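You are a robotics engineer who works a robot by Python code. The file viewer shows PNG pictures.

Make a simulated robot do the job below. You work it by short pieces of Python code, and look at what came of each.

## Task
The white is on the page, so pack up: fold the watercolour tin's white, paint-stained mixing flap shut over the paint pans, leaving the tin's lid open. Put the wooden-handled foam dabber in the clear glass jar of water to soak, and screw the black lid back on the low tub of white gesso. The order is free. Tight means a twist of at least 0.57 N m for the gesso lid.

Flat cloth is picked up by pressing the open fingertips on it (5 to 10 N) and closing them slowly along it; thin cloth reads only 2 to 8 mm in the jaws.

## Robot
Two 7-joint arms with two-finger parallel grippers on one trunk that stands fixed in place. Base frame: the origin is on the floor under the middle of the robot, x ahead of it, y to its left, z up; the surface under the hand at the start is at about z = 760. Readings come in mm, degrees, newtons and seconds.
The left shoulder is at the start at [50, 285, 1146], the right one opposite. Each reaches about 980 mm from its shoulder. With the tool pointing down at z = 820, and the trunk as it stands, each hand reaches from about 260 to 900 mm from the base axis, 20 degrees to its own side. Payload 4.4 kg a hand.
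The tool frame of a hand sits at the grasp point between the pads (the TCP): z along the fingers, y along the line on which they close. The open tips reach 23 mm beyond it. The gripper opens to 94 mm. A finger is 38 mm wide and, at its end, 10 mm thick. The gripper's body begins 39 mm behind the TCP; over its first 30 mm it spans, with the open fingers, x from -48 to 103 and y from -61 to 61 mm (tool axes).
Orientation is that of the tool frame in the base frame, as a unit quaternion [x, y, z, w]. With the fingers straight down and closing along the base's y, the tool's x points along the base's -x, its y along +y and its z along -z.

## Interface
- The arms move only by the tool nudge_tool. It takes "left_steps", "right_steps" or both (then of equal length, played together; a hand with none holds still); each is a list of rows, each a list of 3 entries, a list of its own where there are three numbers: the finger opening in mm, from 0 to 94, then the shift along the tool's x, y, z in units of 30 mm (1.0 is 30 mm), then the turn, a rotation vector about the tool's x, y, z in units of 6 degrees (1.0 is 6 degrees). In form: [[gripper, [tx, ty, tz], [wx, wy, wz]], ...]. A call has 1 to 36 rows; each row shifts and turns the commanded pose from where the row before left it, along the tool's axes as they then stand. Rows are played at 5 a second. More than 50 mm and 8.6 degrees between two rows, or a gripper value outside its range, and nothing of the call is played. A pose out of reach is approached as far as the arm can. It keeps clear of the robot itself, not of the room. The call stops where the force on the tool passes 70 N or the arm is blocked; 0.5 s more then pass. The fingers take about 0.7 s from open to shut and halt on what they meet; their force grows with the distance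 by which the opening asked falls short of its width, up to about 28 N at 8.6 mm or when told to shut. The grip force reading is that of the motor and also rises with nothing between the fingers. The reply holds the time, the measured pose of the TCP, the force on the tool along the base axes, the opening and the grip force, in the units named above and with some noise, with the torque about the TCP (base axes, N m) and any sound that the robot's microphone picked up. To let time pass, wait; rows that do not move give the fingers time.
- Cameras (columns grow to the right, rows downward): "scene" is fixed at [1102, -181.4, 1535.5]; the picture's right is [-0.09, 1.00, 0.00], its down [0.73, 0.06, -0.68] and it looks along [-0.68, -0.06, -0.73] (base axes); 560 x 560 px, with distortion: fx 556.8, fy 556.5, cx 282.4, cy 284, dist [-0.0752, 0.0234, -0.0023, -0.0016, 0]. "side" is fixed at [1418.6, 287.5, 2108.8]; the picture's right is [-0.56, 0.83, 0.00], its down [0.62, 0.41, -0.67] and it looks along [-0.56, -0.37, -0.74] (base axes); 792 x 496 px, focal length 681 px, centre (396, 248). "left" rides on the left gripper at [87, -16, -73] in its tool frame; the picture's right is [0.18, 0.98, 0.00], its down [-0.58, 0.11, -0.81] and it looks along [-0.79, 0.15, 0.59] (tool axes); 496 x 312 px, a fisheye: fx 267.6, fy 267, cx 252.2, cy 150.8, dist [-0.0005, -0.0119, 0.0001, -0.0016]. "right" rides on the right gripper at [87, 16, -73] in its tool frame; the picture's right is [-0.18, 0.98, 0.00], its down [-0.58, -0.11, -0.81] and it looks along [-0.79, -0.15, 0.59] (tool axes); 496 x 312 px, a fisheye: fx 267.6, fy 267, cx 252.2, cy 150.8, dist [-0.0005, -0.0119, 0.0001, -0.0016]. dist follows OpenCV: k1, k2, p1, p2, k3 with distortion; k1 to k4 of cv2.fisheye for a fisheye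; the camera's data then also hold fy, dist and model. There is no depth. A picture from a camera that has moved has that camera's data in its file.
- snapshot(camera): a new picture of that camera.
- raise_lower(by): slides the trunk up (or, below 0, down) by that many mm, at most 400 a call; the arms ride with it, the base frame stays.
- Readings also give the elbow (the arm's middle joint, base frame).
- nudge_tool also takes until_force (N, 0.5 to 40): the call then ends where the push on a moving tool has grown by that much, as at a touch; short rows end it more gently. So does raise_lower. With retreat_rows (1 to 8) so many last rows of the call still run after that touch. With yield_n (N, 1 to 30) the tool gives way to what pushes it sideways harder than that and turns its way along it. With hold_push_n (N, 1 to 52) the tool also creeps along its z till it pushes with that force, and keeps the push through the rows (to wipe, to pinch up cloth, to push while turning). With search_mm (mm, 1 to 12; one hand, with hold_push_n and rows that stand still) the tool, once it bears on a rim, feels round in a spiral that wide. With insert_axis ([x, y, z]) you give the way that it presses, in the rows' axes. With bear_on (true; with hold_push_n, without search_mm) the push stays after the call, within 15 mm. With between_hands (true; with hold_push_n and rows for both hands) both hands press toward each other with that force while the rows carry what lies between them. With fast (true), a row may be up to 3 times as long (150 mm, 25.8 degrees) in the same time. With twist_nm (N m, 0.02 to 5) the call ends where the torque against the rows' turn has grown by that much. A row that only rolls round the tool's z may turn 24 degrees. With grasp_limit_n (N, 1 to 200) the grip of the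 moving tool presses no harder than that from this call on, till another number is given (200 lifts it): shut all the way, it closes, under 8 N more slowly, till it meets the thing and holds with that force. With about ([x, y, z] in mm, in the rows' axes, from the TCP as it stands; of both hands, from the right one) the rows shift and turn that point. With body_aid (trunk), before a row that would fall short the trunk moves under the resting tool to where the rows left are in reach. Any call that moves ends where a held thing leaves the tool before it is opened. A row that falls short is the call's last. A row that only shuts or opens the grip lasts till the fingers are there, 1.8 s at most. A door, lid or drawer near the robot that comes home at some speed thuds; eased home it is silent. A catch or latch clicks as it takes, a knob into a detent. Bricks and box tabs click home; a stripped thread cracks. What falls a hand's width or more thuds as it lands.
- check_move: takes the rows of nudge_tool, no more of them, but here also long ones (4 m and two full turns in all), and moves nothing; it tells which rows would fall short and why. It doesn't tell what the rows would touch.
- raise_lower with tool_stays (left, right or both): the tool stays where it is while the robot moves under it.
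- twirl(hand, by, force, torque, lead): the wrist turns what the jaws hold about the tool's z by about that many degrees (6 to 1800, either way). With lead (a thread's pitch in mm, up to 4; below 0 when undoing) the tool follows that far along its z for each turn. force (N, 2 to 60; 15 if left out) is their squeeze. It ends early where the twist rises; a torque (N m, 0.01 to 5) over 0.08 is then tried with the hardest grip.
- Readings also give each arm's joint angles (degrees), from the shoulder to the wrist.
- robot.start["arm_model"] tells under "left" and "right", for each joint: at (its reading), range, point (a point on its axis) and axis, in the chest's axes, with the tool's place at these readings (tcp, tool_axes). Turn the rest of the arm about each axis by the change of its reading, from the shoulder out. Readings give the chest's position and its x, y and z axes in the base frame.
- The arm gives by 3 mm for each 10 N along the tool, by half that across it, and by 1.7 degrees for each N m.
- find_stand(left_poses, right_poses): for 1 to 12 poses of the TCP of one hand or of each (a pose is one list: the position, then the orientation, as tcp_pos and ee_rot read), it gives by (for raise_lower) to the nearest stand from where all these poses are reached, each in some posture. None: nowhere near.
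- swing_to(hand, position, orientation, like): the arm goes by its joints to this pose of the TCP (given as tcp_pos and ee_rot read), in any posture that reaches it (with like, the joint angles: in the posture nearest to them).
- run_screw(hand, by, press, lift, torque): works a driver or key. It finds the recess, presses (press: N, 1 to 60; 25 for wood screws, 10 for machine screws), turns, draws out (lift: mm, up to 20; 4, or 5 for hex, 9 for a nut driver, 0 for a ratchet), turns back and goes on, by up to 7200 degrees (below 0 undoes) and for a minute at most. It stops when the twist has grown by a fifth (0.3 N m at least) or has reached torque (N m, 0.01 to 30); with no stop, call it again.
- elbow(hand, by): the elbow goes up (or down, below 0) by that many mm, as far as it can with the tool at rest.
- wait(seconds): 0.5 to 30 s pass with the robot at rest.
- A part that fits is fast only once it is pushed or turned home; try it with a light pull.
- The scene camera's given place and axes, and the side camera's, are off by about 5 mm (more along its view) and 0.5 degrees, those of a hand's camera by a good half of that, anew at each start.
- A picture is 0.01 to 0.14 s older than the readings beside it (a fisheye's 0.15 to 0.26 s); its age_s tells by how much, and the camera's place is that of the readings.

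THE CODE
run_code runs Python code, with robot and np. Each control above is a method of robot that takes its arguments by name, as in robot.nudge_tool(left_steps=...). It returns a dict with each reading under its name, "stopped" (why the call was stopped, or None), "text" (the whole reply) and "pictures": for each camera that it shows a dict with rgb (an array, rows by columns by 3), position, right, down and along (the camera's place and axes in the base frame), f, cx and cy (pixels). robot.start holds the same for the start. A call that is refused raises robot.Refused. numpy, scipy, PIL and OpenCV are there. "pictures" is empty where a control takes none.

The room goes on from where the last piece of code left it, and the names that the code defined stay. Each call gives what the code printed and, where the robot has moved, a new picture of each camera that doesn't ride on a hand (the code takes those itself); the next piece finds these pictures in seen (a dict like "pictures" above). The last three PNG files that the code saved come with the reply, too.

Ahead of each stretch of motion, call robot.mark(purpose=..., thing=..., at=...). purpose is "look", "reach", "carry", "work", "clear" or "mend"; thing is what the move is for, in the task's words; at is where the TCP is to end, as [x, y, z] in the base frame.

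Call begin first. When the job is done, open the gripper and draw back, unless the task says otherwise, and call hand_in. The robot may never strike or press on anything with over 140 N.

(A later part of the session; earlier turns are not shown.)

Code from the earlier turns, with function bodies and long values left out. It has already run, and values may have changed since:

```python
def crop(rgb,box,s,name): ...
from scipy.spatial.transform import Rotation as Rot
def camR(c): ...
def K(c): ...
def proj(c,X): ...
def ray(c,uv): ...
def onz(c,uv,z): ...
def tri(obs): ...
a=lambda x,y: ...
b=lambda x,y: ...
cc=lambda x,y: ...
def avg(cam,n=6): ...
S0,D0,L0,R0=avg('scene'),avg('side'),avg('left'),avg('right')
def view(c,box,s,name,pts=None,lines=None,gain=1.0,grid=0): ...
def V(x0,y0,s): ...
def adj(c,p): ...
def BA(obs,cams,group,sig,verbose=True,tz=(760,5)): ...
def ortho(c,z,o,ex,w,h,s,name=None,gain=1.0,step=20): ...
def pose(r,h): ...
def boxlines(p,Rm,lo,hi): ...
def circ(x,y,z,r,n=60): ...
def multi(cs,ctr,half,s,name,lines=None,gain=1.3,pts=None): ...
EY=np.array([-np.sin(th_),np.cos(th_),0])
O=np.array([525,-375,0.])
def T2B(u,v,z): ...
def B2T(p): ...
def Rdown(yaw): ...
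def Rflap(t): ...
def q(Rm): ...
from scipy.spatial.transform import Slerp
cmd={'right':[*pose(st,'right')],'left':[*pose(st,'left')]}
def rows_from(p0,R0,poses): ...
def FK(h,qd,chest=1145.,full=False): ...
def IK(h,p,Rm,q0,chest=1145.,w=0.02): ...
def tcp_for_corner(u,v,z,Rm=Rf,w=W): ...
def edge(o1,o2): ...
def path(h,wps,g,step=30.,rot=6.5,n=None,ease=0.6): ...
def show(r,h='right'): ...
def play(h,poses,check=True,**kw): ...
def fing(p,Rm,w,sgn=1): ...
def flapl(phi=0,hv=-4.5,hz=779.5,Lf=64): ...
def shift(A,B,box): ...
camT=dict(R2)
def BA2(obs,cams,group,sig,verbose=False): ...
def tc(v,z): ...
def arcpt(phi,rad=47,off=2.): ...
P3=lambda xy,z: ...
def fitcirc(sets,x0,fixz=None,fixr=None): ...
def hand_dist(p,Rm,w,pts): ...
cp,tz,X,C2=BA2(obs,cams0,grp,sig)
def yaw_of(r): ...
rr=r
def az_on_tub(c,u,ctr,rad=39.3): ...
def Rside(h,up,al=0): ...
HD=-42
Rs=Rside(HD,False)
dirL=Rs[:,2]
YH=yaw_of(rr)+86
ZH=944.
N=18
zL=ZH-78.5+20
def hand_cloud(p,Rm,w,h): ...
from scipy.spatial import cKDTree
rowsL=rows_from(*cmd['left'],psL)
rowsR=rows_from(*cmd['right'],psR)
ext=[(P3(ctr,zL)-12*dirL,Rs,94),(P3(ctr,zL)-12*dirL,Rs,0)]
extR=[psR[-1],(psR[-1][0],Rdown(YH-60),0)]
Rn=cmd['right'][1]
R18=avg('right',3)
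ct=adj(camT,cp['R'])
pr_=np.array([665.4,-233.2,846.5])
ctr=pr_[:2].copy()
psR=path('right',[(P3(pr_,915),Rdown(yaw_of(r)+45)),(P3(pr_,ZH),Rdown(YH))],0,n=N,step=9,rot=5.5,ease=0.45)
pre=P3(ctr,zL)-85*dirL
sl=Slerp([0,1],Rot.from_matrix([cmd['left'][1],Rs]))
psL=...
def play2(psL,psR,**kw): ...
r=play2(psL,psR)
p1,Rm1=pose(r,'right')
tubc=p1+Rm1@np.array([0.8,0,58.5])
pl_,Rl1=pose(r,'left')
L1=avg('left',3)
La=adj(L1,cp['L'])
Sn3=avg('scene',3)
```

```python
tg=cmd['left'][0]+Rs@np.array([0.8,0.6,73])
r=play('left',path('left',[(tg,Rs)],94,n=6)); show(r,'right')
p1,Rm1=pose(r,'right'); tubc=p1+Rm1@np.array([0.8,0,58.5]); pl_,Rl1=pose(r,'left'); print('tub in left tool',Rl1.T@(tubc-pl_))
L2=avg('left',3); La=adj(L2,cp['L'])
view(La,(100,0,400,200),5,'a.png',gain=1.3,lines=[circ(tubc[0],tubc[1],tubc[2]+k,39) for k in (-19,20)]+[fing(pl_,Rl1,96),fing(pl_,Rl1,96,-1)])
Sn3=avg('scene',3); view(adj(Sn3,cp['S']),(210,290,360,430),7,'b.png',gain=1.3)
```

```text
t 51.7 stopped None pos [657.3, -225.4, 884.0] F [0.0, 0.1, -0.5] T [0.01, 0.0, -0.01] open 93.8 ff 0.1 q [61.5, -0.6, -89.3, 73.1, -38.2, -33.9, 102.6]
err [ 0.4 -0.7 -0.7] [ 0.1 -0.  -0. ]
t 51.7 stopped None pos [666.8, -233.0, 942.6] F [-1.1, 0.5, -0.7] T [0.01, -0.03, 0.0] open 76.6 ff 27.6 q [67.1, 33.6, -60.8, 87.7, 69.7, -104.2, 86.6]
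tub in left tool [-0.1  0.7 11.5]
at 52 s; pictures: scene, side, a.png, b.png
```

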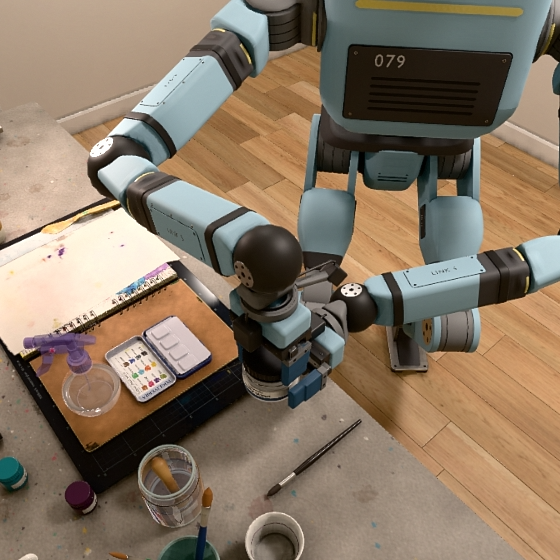

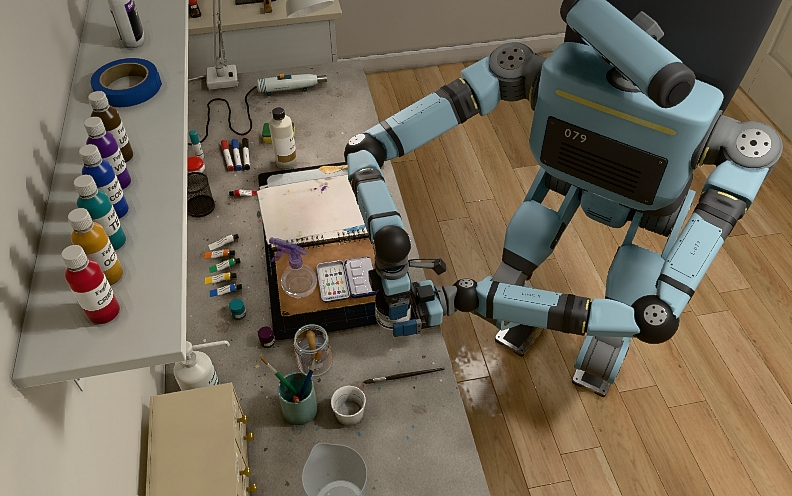

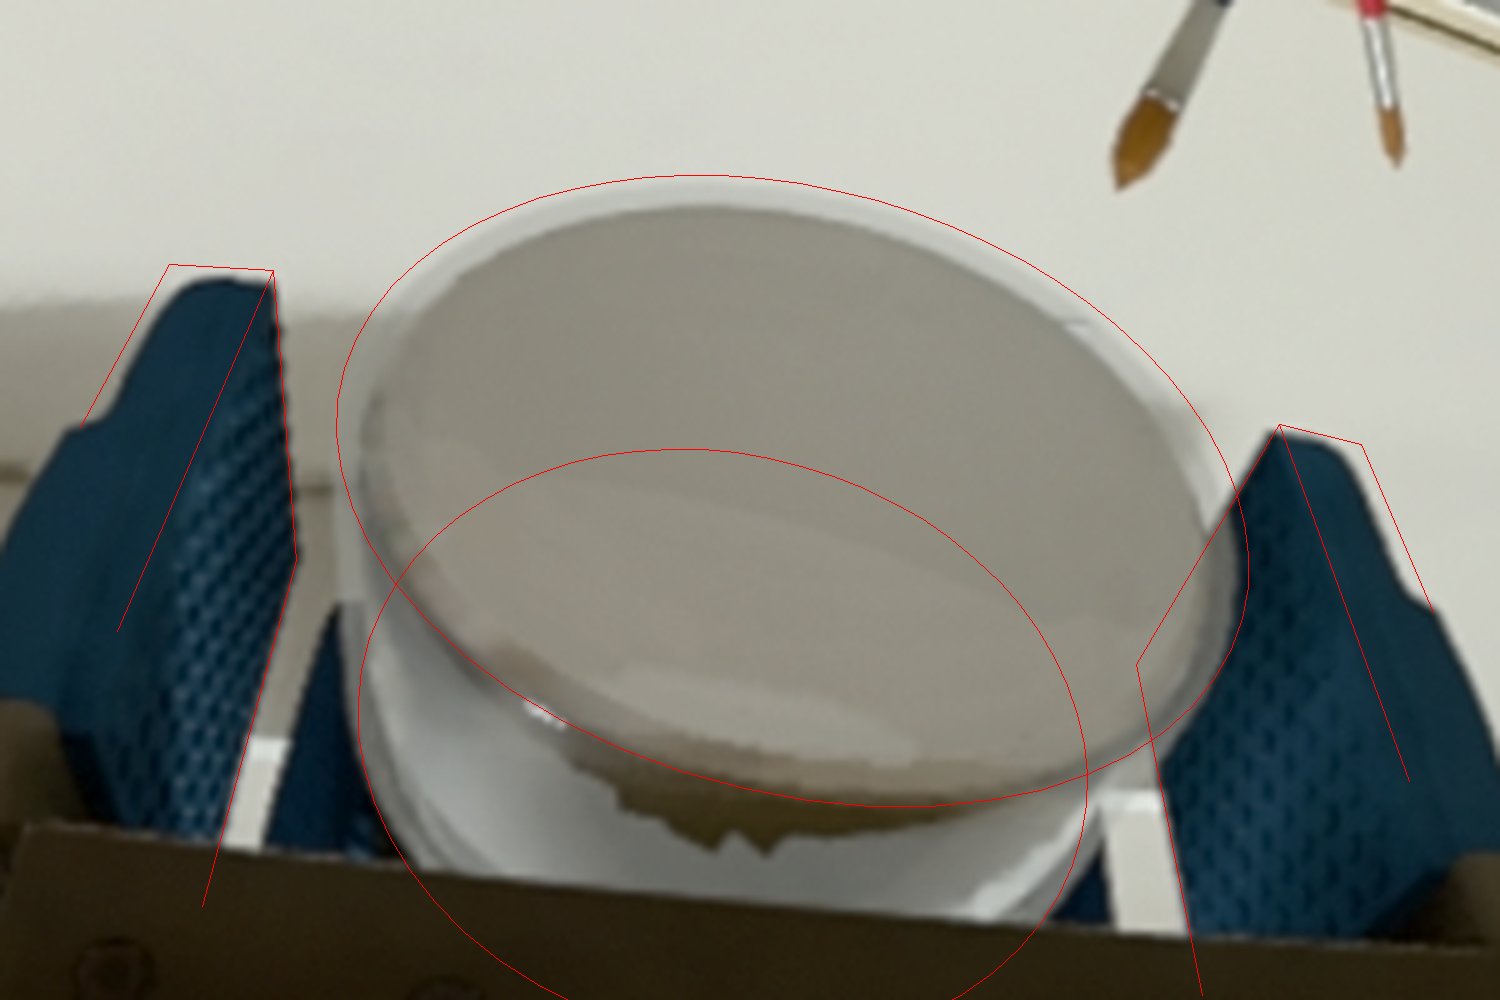

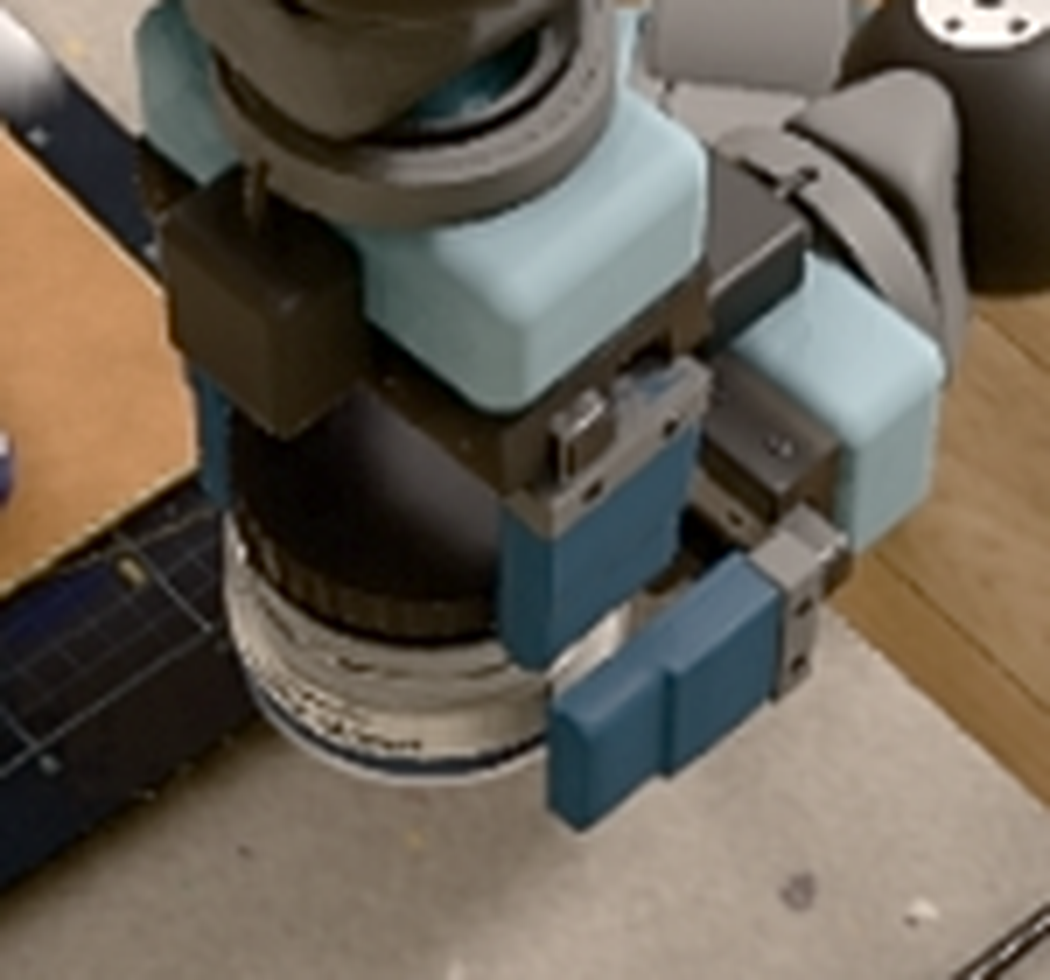

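```python
p=cmd['left'][0]
r=play('left',[(p,Rs,84),(p,Rs,0),(p,Rs,0),(p,Rs,0)],check=False); show(r,'right')
assert 72<r['left_opening']<84
y0=yaw_of(r)
robot.mark(purpose='work',thing='tighten the black lid on the gesso tub',at=r['right_tcp_pos'])
rows=[[0,[0,0,0],[0,0,0.3]] for _ in range(32)]
r=robot.nudge_tool(right_steps=rows,twist_nm=0.7,about=[0.8,0,0]); show(r); show(r,'left'); print('turned',y0-yaw_of(r)); print(r['text'][-400:])
R19=avg('right',3); ct=adj(camT,cp['R']); ct['rgb']=R19['rgb']
view(ct,(130,0,380,170),6,'a.png',gain=1.4,lines=[circ(1.5,0,24.3,39.2),circ(1.5,0,14,38.4)])
Sn4=avg('scene',3); view(adj(Sn4,cp['S']),(210,290,360,430),7,'b.png',gain=1.3)
```

```text
t 53.0 stopped None pos [657.4, -225.1, 883.7] F [1.5, 0.0, -0.3] T [0.0, 0.08, 0.01] open 77.4 ff 27.7 q [61.5, -0.6, -89.3, 73.1, -38.0, -34.0, 102.5]
err [ 0.5 -0.4 -1. ] [0.1 0.1 0.1]
t 53.0 stopped None pos [666.4, -233.2, 942.4] F [-2.1, -1.7, -1.1] T [-0.03, 0.1, 0.04] open 76.6 ff 27.9 q [67.1, 33.6, -60.8, 87.7, 69.8, -104.3, 86.6]
t 56.6 stopped stopped in row 8 (right hand): the torque grew by the amount asked; the commanded pose is now the measured one pos [664.6, -232.1, 941.7] F [0.0, 0.5, -2.3] T [0.02, -0.04, -0.03] open 76.6 ff 28.3 q [68.6, 34.4, -63.2, 87.8, 71.5, -103.1, 98.6]
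t 56.6 stopped stopped in row 8 (right hand): the torque grew by the amount asked; the commanded pose is now the measured one pos [656.8, -225.5, 883.9] F [0.1, 0.0, 1.1] T [0.02, -0.01, 0.04] open 77.4 ff 28.1 q [61.6, -0.3, -89.3, 73.3, -38.1, -32.7, 102.8]
turned 11.45319315540251
2, 87.8, 71.5, -103.1, 98.6]
right_elbow: [386.5, -506.0, 1023.6]
right joints allow a turn about the tool's z of: [80.0, -270.0]
trunk travel left (down, up): [-222.0, 341.0]
chest position: [-0.2, 0.4, 1142.7]
chest axes: [[1.0, 0.0, -0.0001], [0.0, 1.0, 0.0001], [0.0001, -0.0001, 1.0]]
stopped in row 8 (right hand): the torque grew by the amount asked; the commanded pose is now the measured one
at 57 s; pictures: scene, side, a.png, b.png
```

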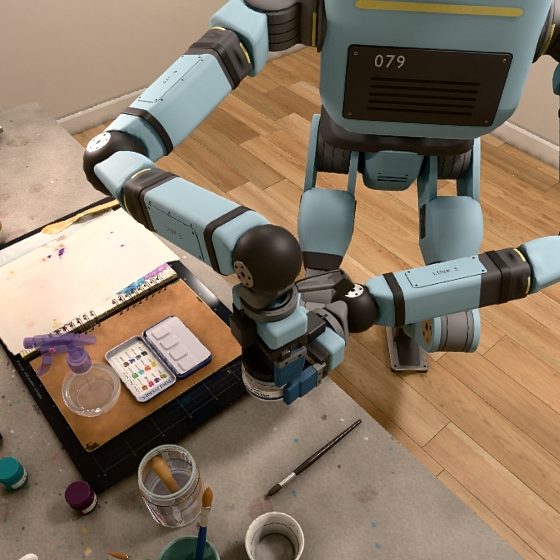

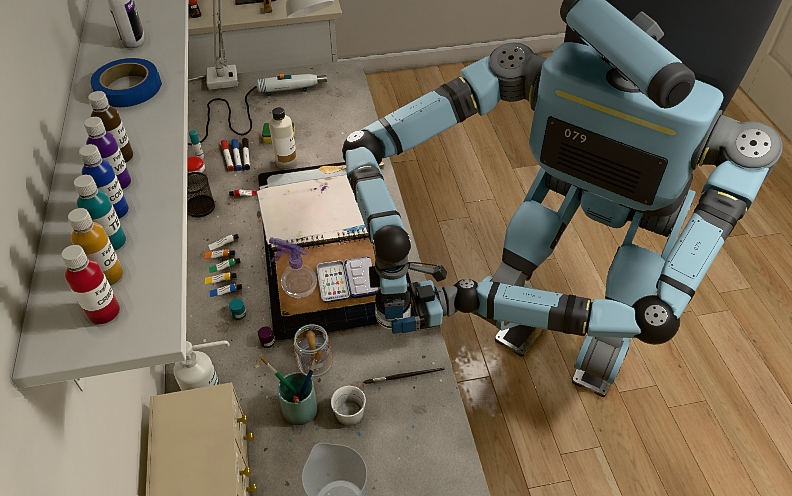

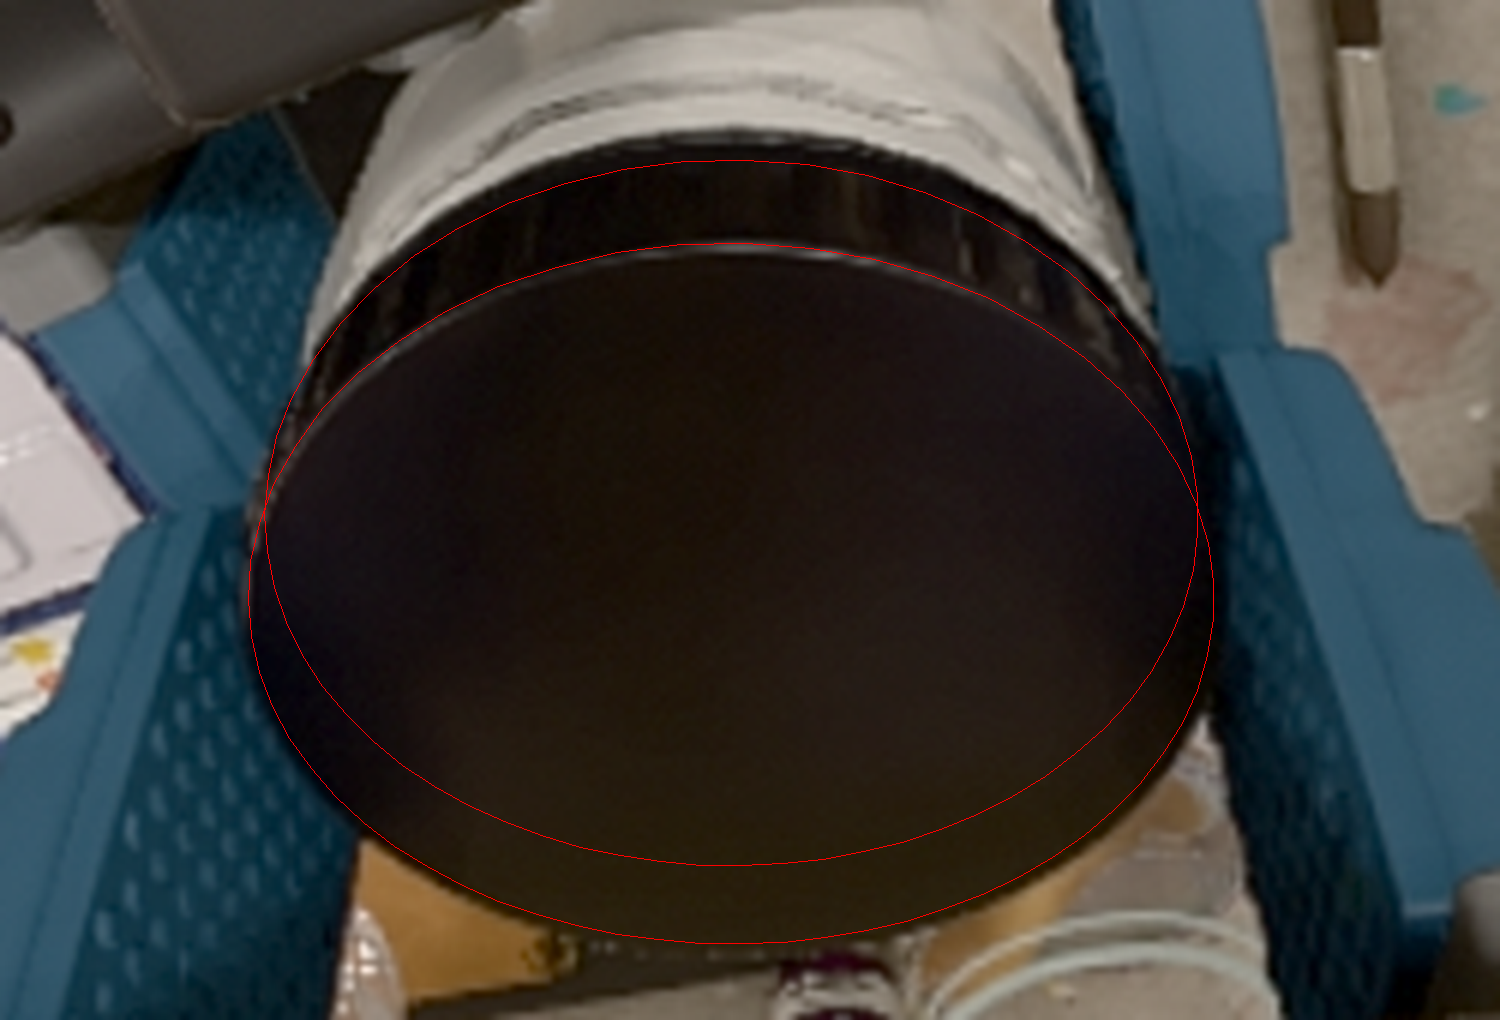

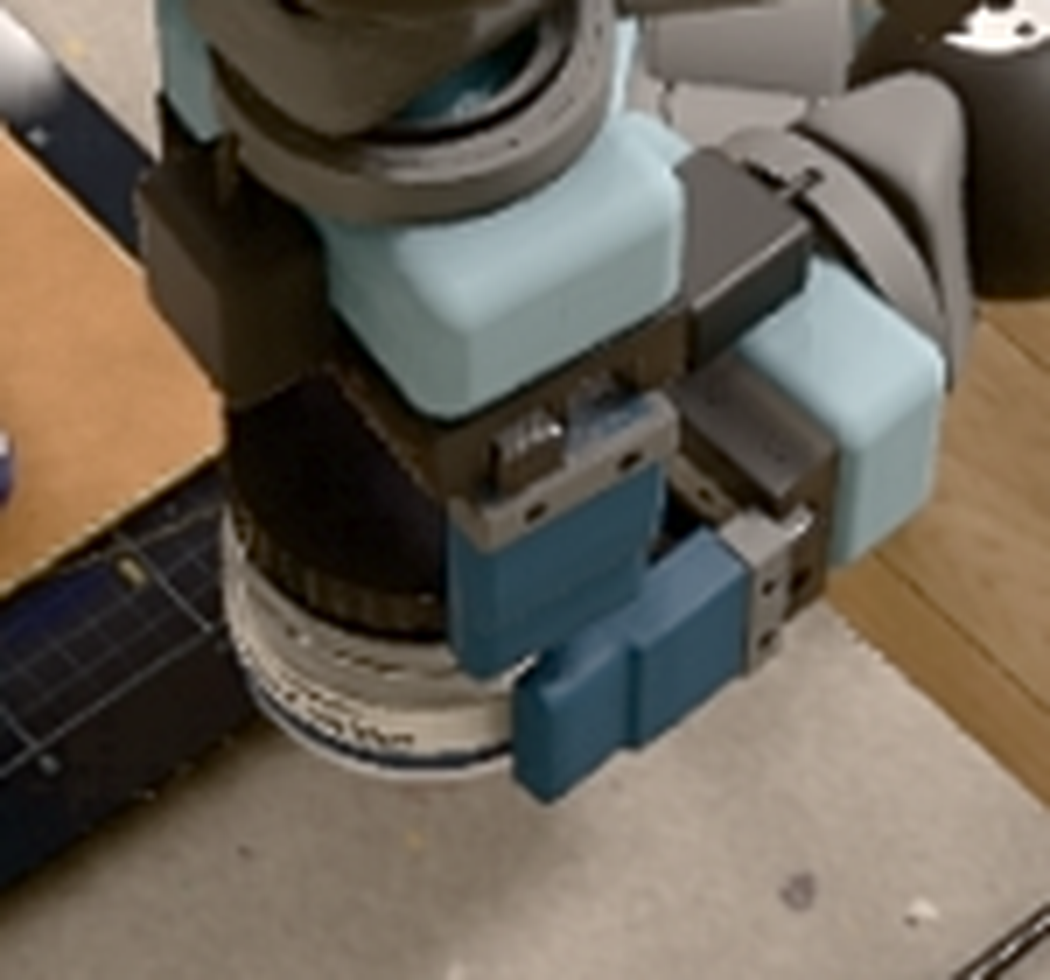

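```python
y1=yaw_of(r)
rows=[[0,[0,0,0],[0,0,w_]] for w_ in (0.2,0.2,0.2,0.15,0,0,0)]
r=robot.nudge_tool(right_steps=rows,about=[0.8,0,0]); show(r); show(r,'left'); print('turned',y1-yaw_of(r)); print([l for l in r['text'].split('\n') if not l.startswith(('left','right','chest','trunk','t:'))])
```

```text
t 58.1 stopped None pos [664.2, -232.0, 941.7] F [-0.2, 0.5, -3.0] T [-0.04, -0.06, 0.74] open 76.6 ff 27.9 q [68.4, 34.3, -62.9, 88.0, 71.2, -103.3, 101.4]
t 58.1 stopped None pos [655.9, -224.7, 884.7] F [0.6, 0.5, 1.9] T [0.01, 0.06, -0.79] open 77.4 ff 27.6 q [61.8, 0.0, -89.2, 73.3, -38.6, -31.0, 103.4]
turned 2.7162479105304627
[]
at 58 s; pictures: scene, side
```

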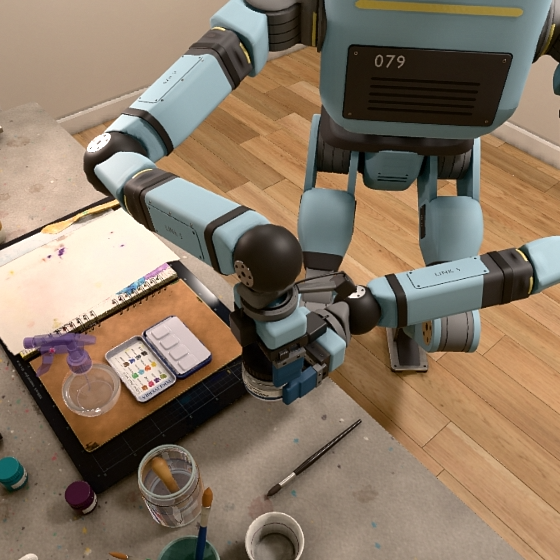

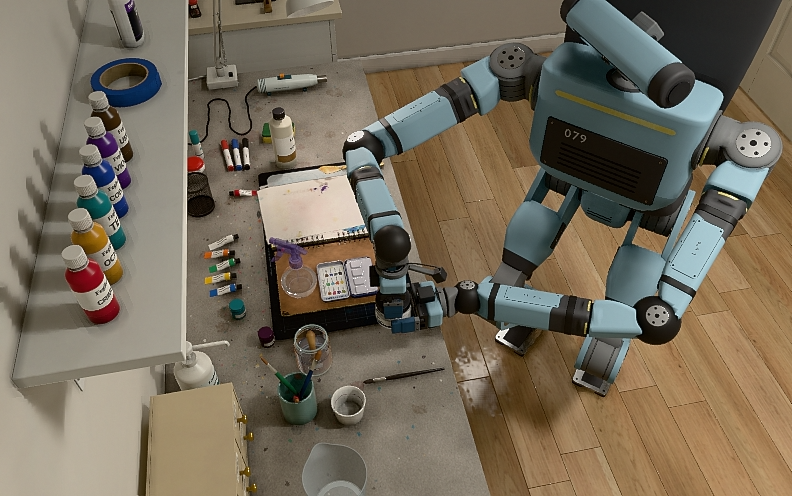

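```python
cmd['right']=[np.array([664.6,-232.1,941.7]),Rdown(y1-4.5)]
pL=cmd['left'][0].copy(); Rn=cmd['right'][1]
robot.mark(purpose='clear',thing='the gesso tub (left hand lets go)',at=(pL-215*dirL+[0,0,25]).tolist())
back=path('left',[(pL-70*dirL+[0,0,1],Rs),(pL-215*dirL+[0,0,25],Rs)],94,n=11,ease=0.7)
psL=[(pL,Rs,94)]*3+back+[back[-1]]*2
down=path('right',[(P3([665.4,-232.3],848),Rdown(y1-1))],0,n=8,ease=0.7)
psR=[(cmd['right'][0],Rn,0)]*8+down
for (a_,Ra,_),(b_,Rb,_) in zip(psL,psR):
    A=hand_cloud(a_,Ra,94,'left'); B=np.concatenate([hand_cloud(b_,Rb,77,'right')]+[circ(b_[0],b_[1],b_[2]-k,39) for k in (15,35,55,78)])
    print(a_,b_[2].round(),'gap',round(cKDTree(B).query(A)[0].min()))
r=play2(psL,psR)
assert r['stopped'] is None and r['right_opening']>74
robot.mark(purpose='carry',thing='the gesso tub, back onto its place on the table',at=[665.6,-232.3,838.7])
p=cmd['right'][0].copy(); Rn=cmd['right'][1]
r=play('right',[(P3(p,z),Rn,0) for z in np.arange(846,833,-1.5)],until_force=4)
Sn4=avg('scene',3); view(adj(Sn4,cp['S']),(225,350,325,450),9,'b.png',gain=1.3)
```

```text
[ 656.9 -224.7  884.7] 942.0 gap 8
[ 656.9 -224.7  884.7] 942.0 gap 8
[ 656.9 -224.7  884.7] 942.0 gap 8
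[ 649.8 -218.4  884.7] 942.0 gap 8
[ 638.2 -207.9  884.9] 942.0 gap 10
[ 623.  -194.2  885.2] 942.0 gap 15
[ 605.4 -178.3  885.7] 942.0 gap 29
[ 586.3 -161.1  887. ] 942.0 gap 53
[ 566.7 -143.5  889.9] 935.0 gap 78
[ 547.7 -126.4  894. ] 924.0 gap 75
[ 530.3 -110.7  898.7] 910.0 gap 71
[515.4 -97.3 903.4] 895.0 gap 76
[504.  -87.1 907.2] 879.0 gap 85
[497.1 -80.9 909.7] 865.0 gap 94
[497.1 -80.9 909.7] 854.0 gap 94
[497.1 -80.9 909.7] 848.0 gap 94
t 61.9 stopped None pos [500.5, -78.3, 910.6] F [-0.1, 0.5, 0.2] T [0.01, -0.01, -0.03] open 94.0 ff 0.1 q [58.7, 23.2, -93.7, 114.6, -34.0, -50.1, 92.5]
left err [3.4 2.6 0.9] [ 0.3  0.5 -1.1] elbow [386.4, 429.0, 936.0]
t 61.9 stopped None pos [666.6, -233.2, 849.5] F [-0.2, -0.5, -1.2] T [0.0, -0.03, -0.01] open 76.6 ff 27.6 q [62.0, 33.6, -65.4, 84.8, 66.2, -95.8, 97.2]
right err [ 1.2 -0.9  1.5] [-0.1  0.2  0.2] elbow [372.4, -504.2, 978.9]
t 64.2 stopped stopped in row 9 (right hand): the force on the tool changed by as much as was asked; the commanded pose now lies on the row's line, as far along as the tool got pos [666.1, -233.7, 838.6] F [0.4, 0.1, 0.3] T [0.06, 0.0, 0.03] open 76.6 ff 28.2 q [61.9, 33.7, -66.5, 84.4, 66.4, -94.4, 97.2]
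err [0. 0. 0.] [0. 0. 0.]
at 64 s; pictures: scene, side, b.png
```

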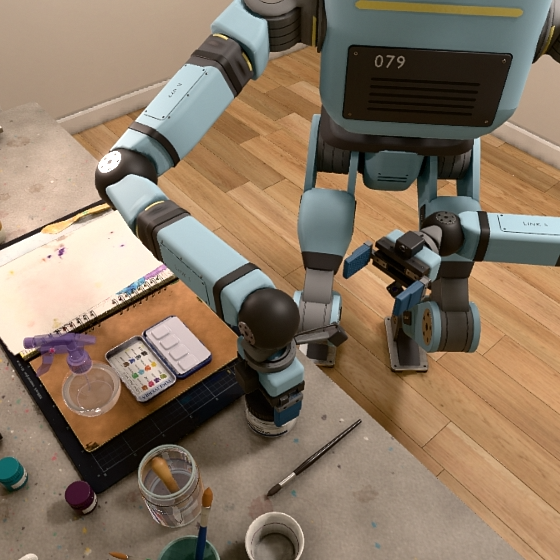

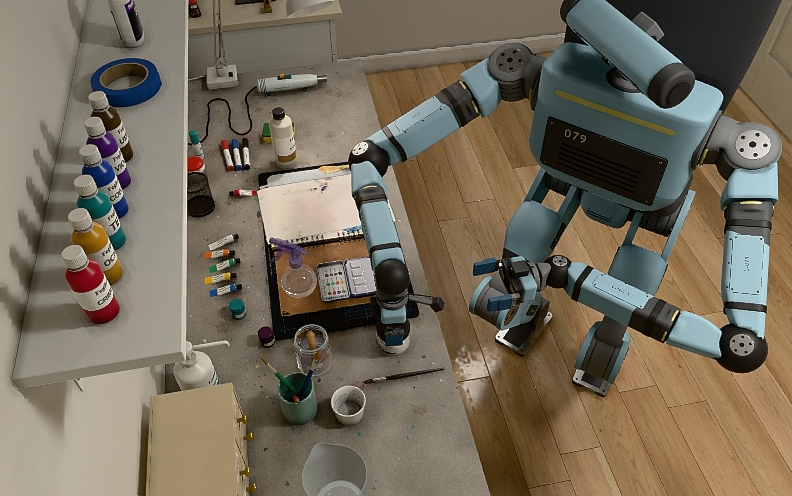

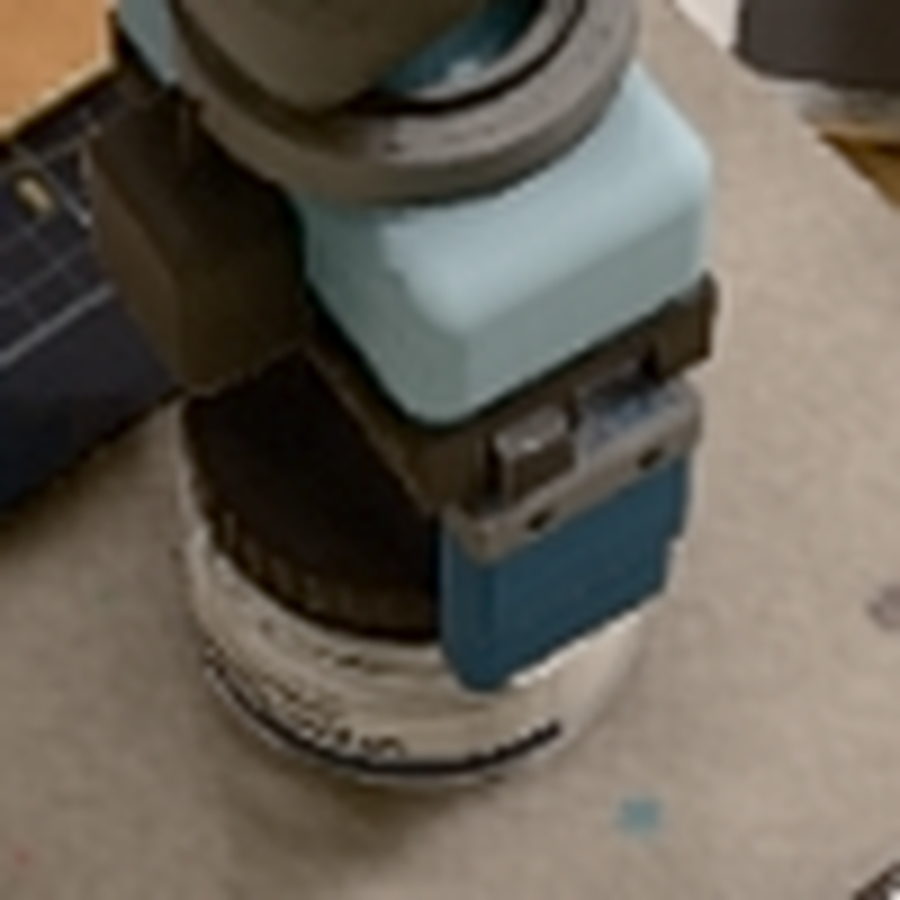

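```python
p=cmd['right'][0].copy(); Rn=cmd['right'][1]; end=np.array([570,-300,1030.])
robot.mark(purpose='clear',thing='the gesso tub',at=end.tolist())
ps=[(p,Rn,94)]*3+path('right',[(p+[0,0,45],Rn),(end,Rn)],94,n=10,ease=0.7)
r=play('right',ps)
r=robot.wait(seconds=1.0)
Sf=avg('scene',5); Df=avg('side',5)
view(adj(Sf,cp['S']),(0,270,400,560),4,'a.png',gain=1.15)
view(Df,(250,220,470,450),5,'b.png',gain=1.25)
for n,bx in {'spray':(20,335,105,415),'tinlid':(115,350,150,395),'book':(75,430,105,456),'jar':(140,490,190,525),'brush':(265,415,365,470),'cup':(245,510,305,555),'purple':(60,478,100,515),'bluebrush':(195,485,220,555),'teal':(2,455,30,490)}.items():
    try: print(n,shift(S0,Sf,bx))
    except Exception as ex: print(n,'n/a')
Rf_=avg('right',3); view(Rf_,(0,0,496,200),3,'c.png',gain=1.2)
```

```text
t 67.5 stopped None pos [567.2, -299.1, 1031.2] F [-0.3, -0.3, 0.3] T [-0.01, 0.01, -0.02] open 93.5 ff 0.0 q [78.3, 51.2, -68.2, 106.8, 86.6, -104.3, 106.0]
err [-2.8  0.9  1.2] [-0.1  0.1  0. ]
spray ([0.07, 0.06], 0.96)
tinlid ([-1.22, 1.02], 0.945)
book ([0.04, 0.05], 0.994)
jar ([0.24, 1.3], 0.865)
brush ([0.45, -0.39], 0.482)
cup ([0.07, 0.03], 0.998)
purple ([-0.0, -0.05], 0.987)
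bluebrush ([0.05, 0.04], 0.967)
teal ([0.01, 0.0], 0.997)
at 69 s; pictures: scene, side, a.png, b.png, c.png
```

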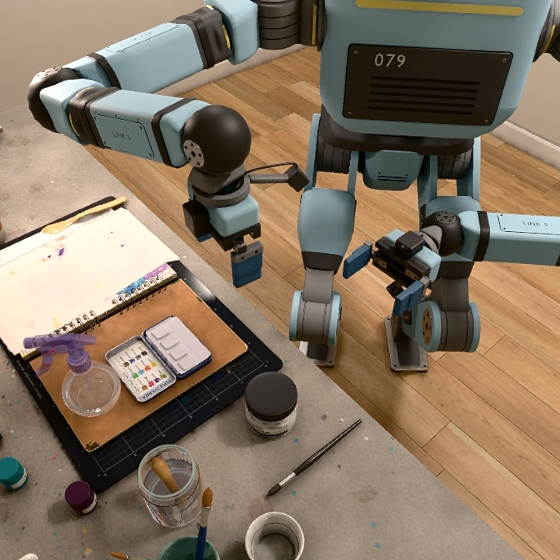

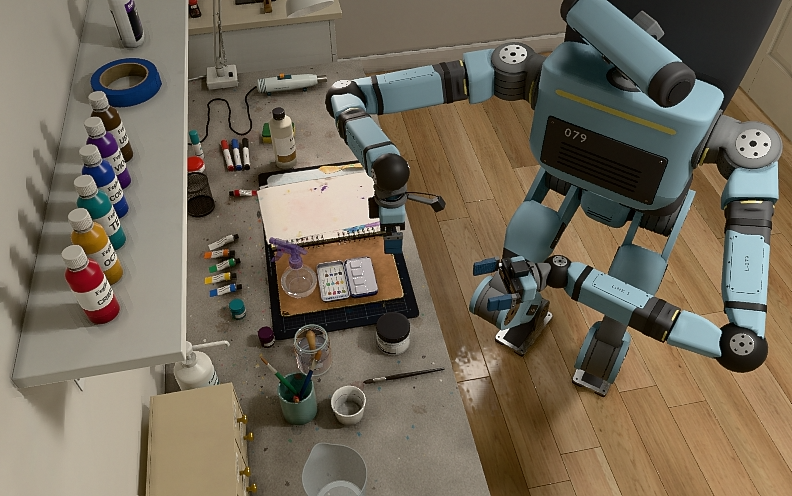

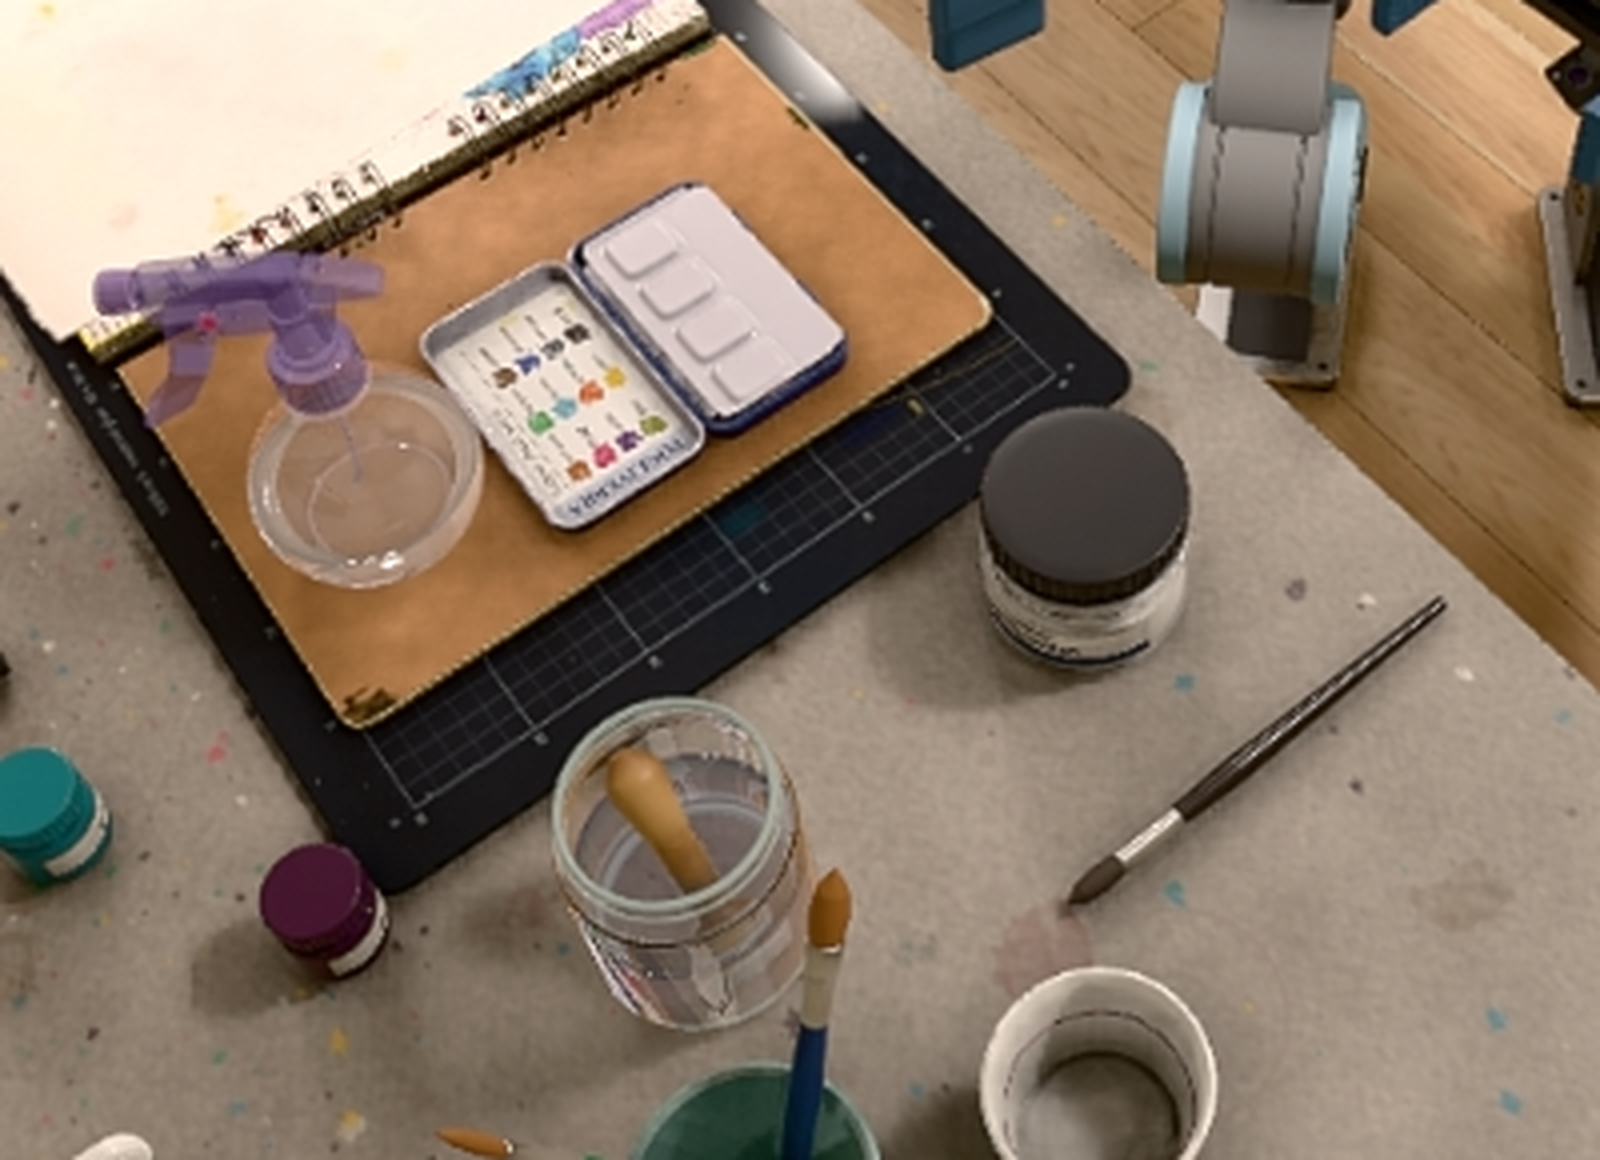

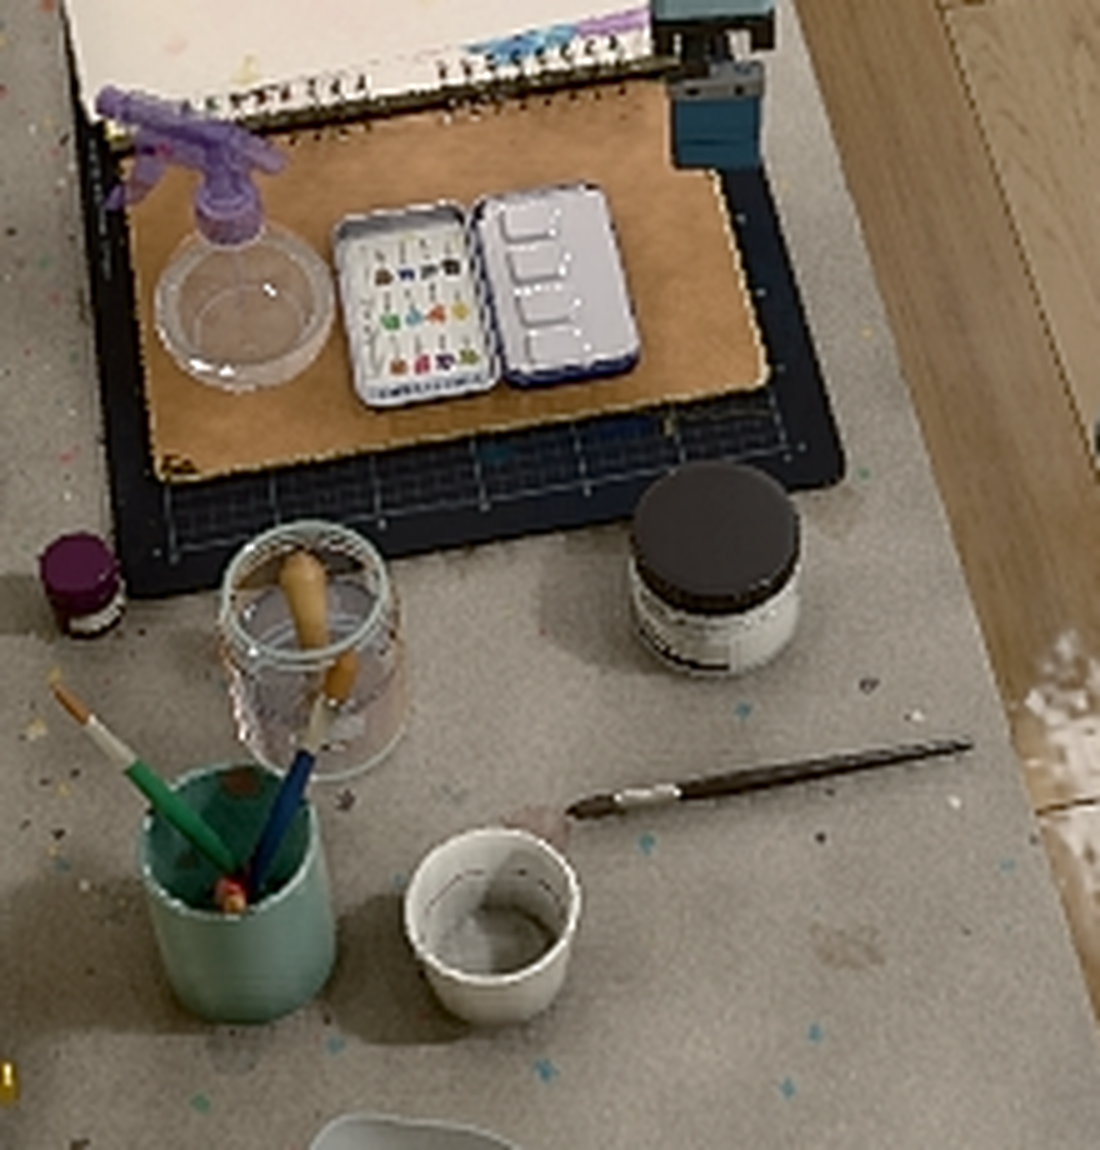

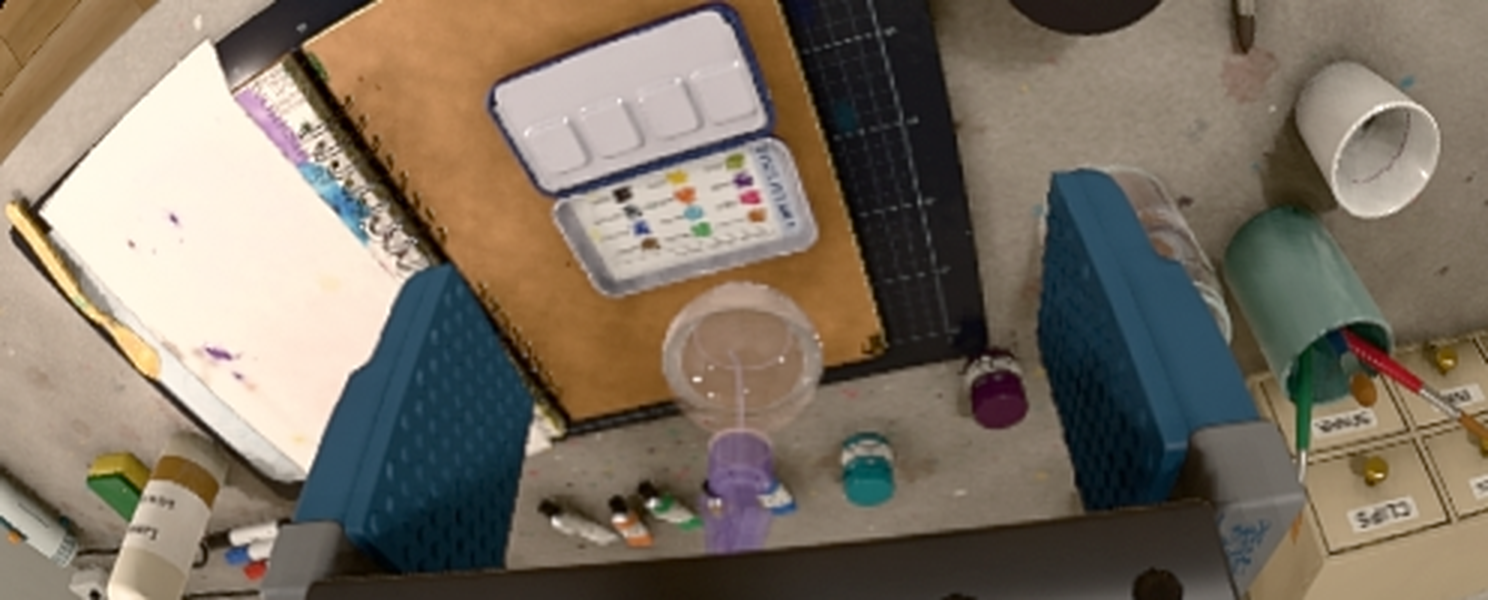

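Request:
hand_in()

```text
Handed in.
```

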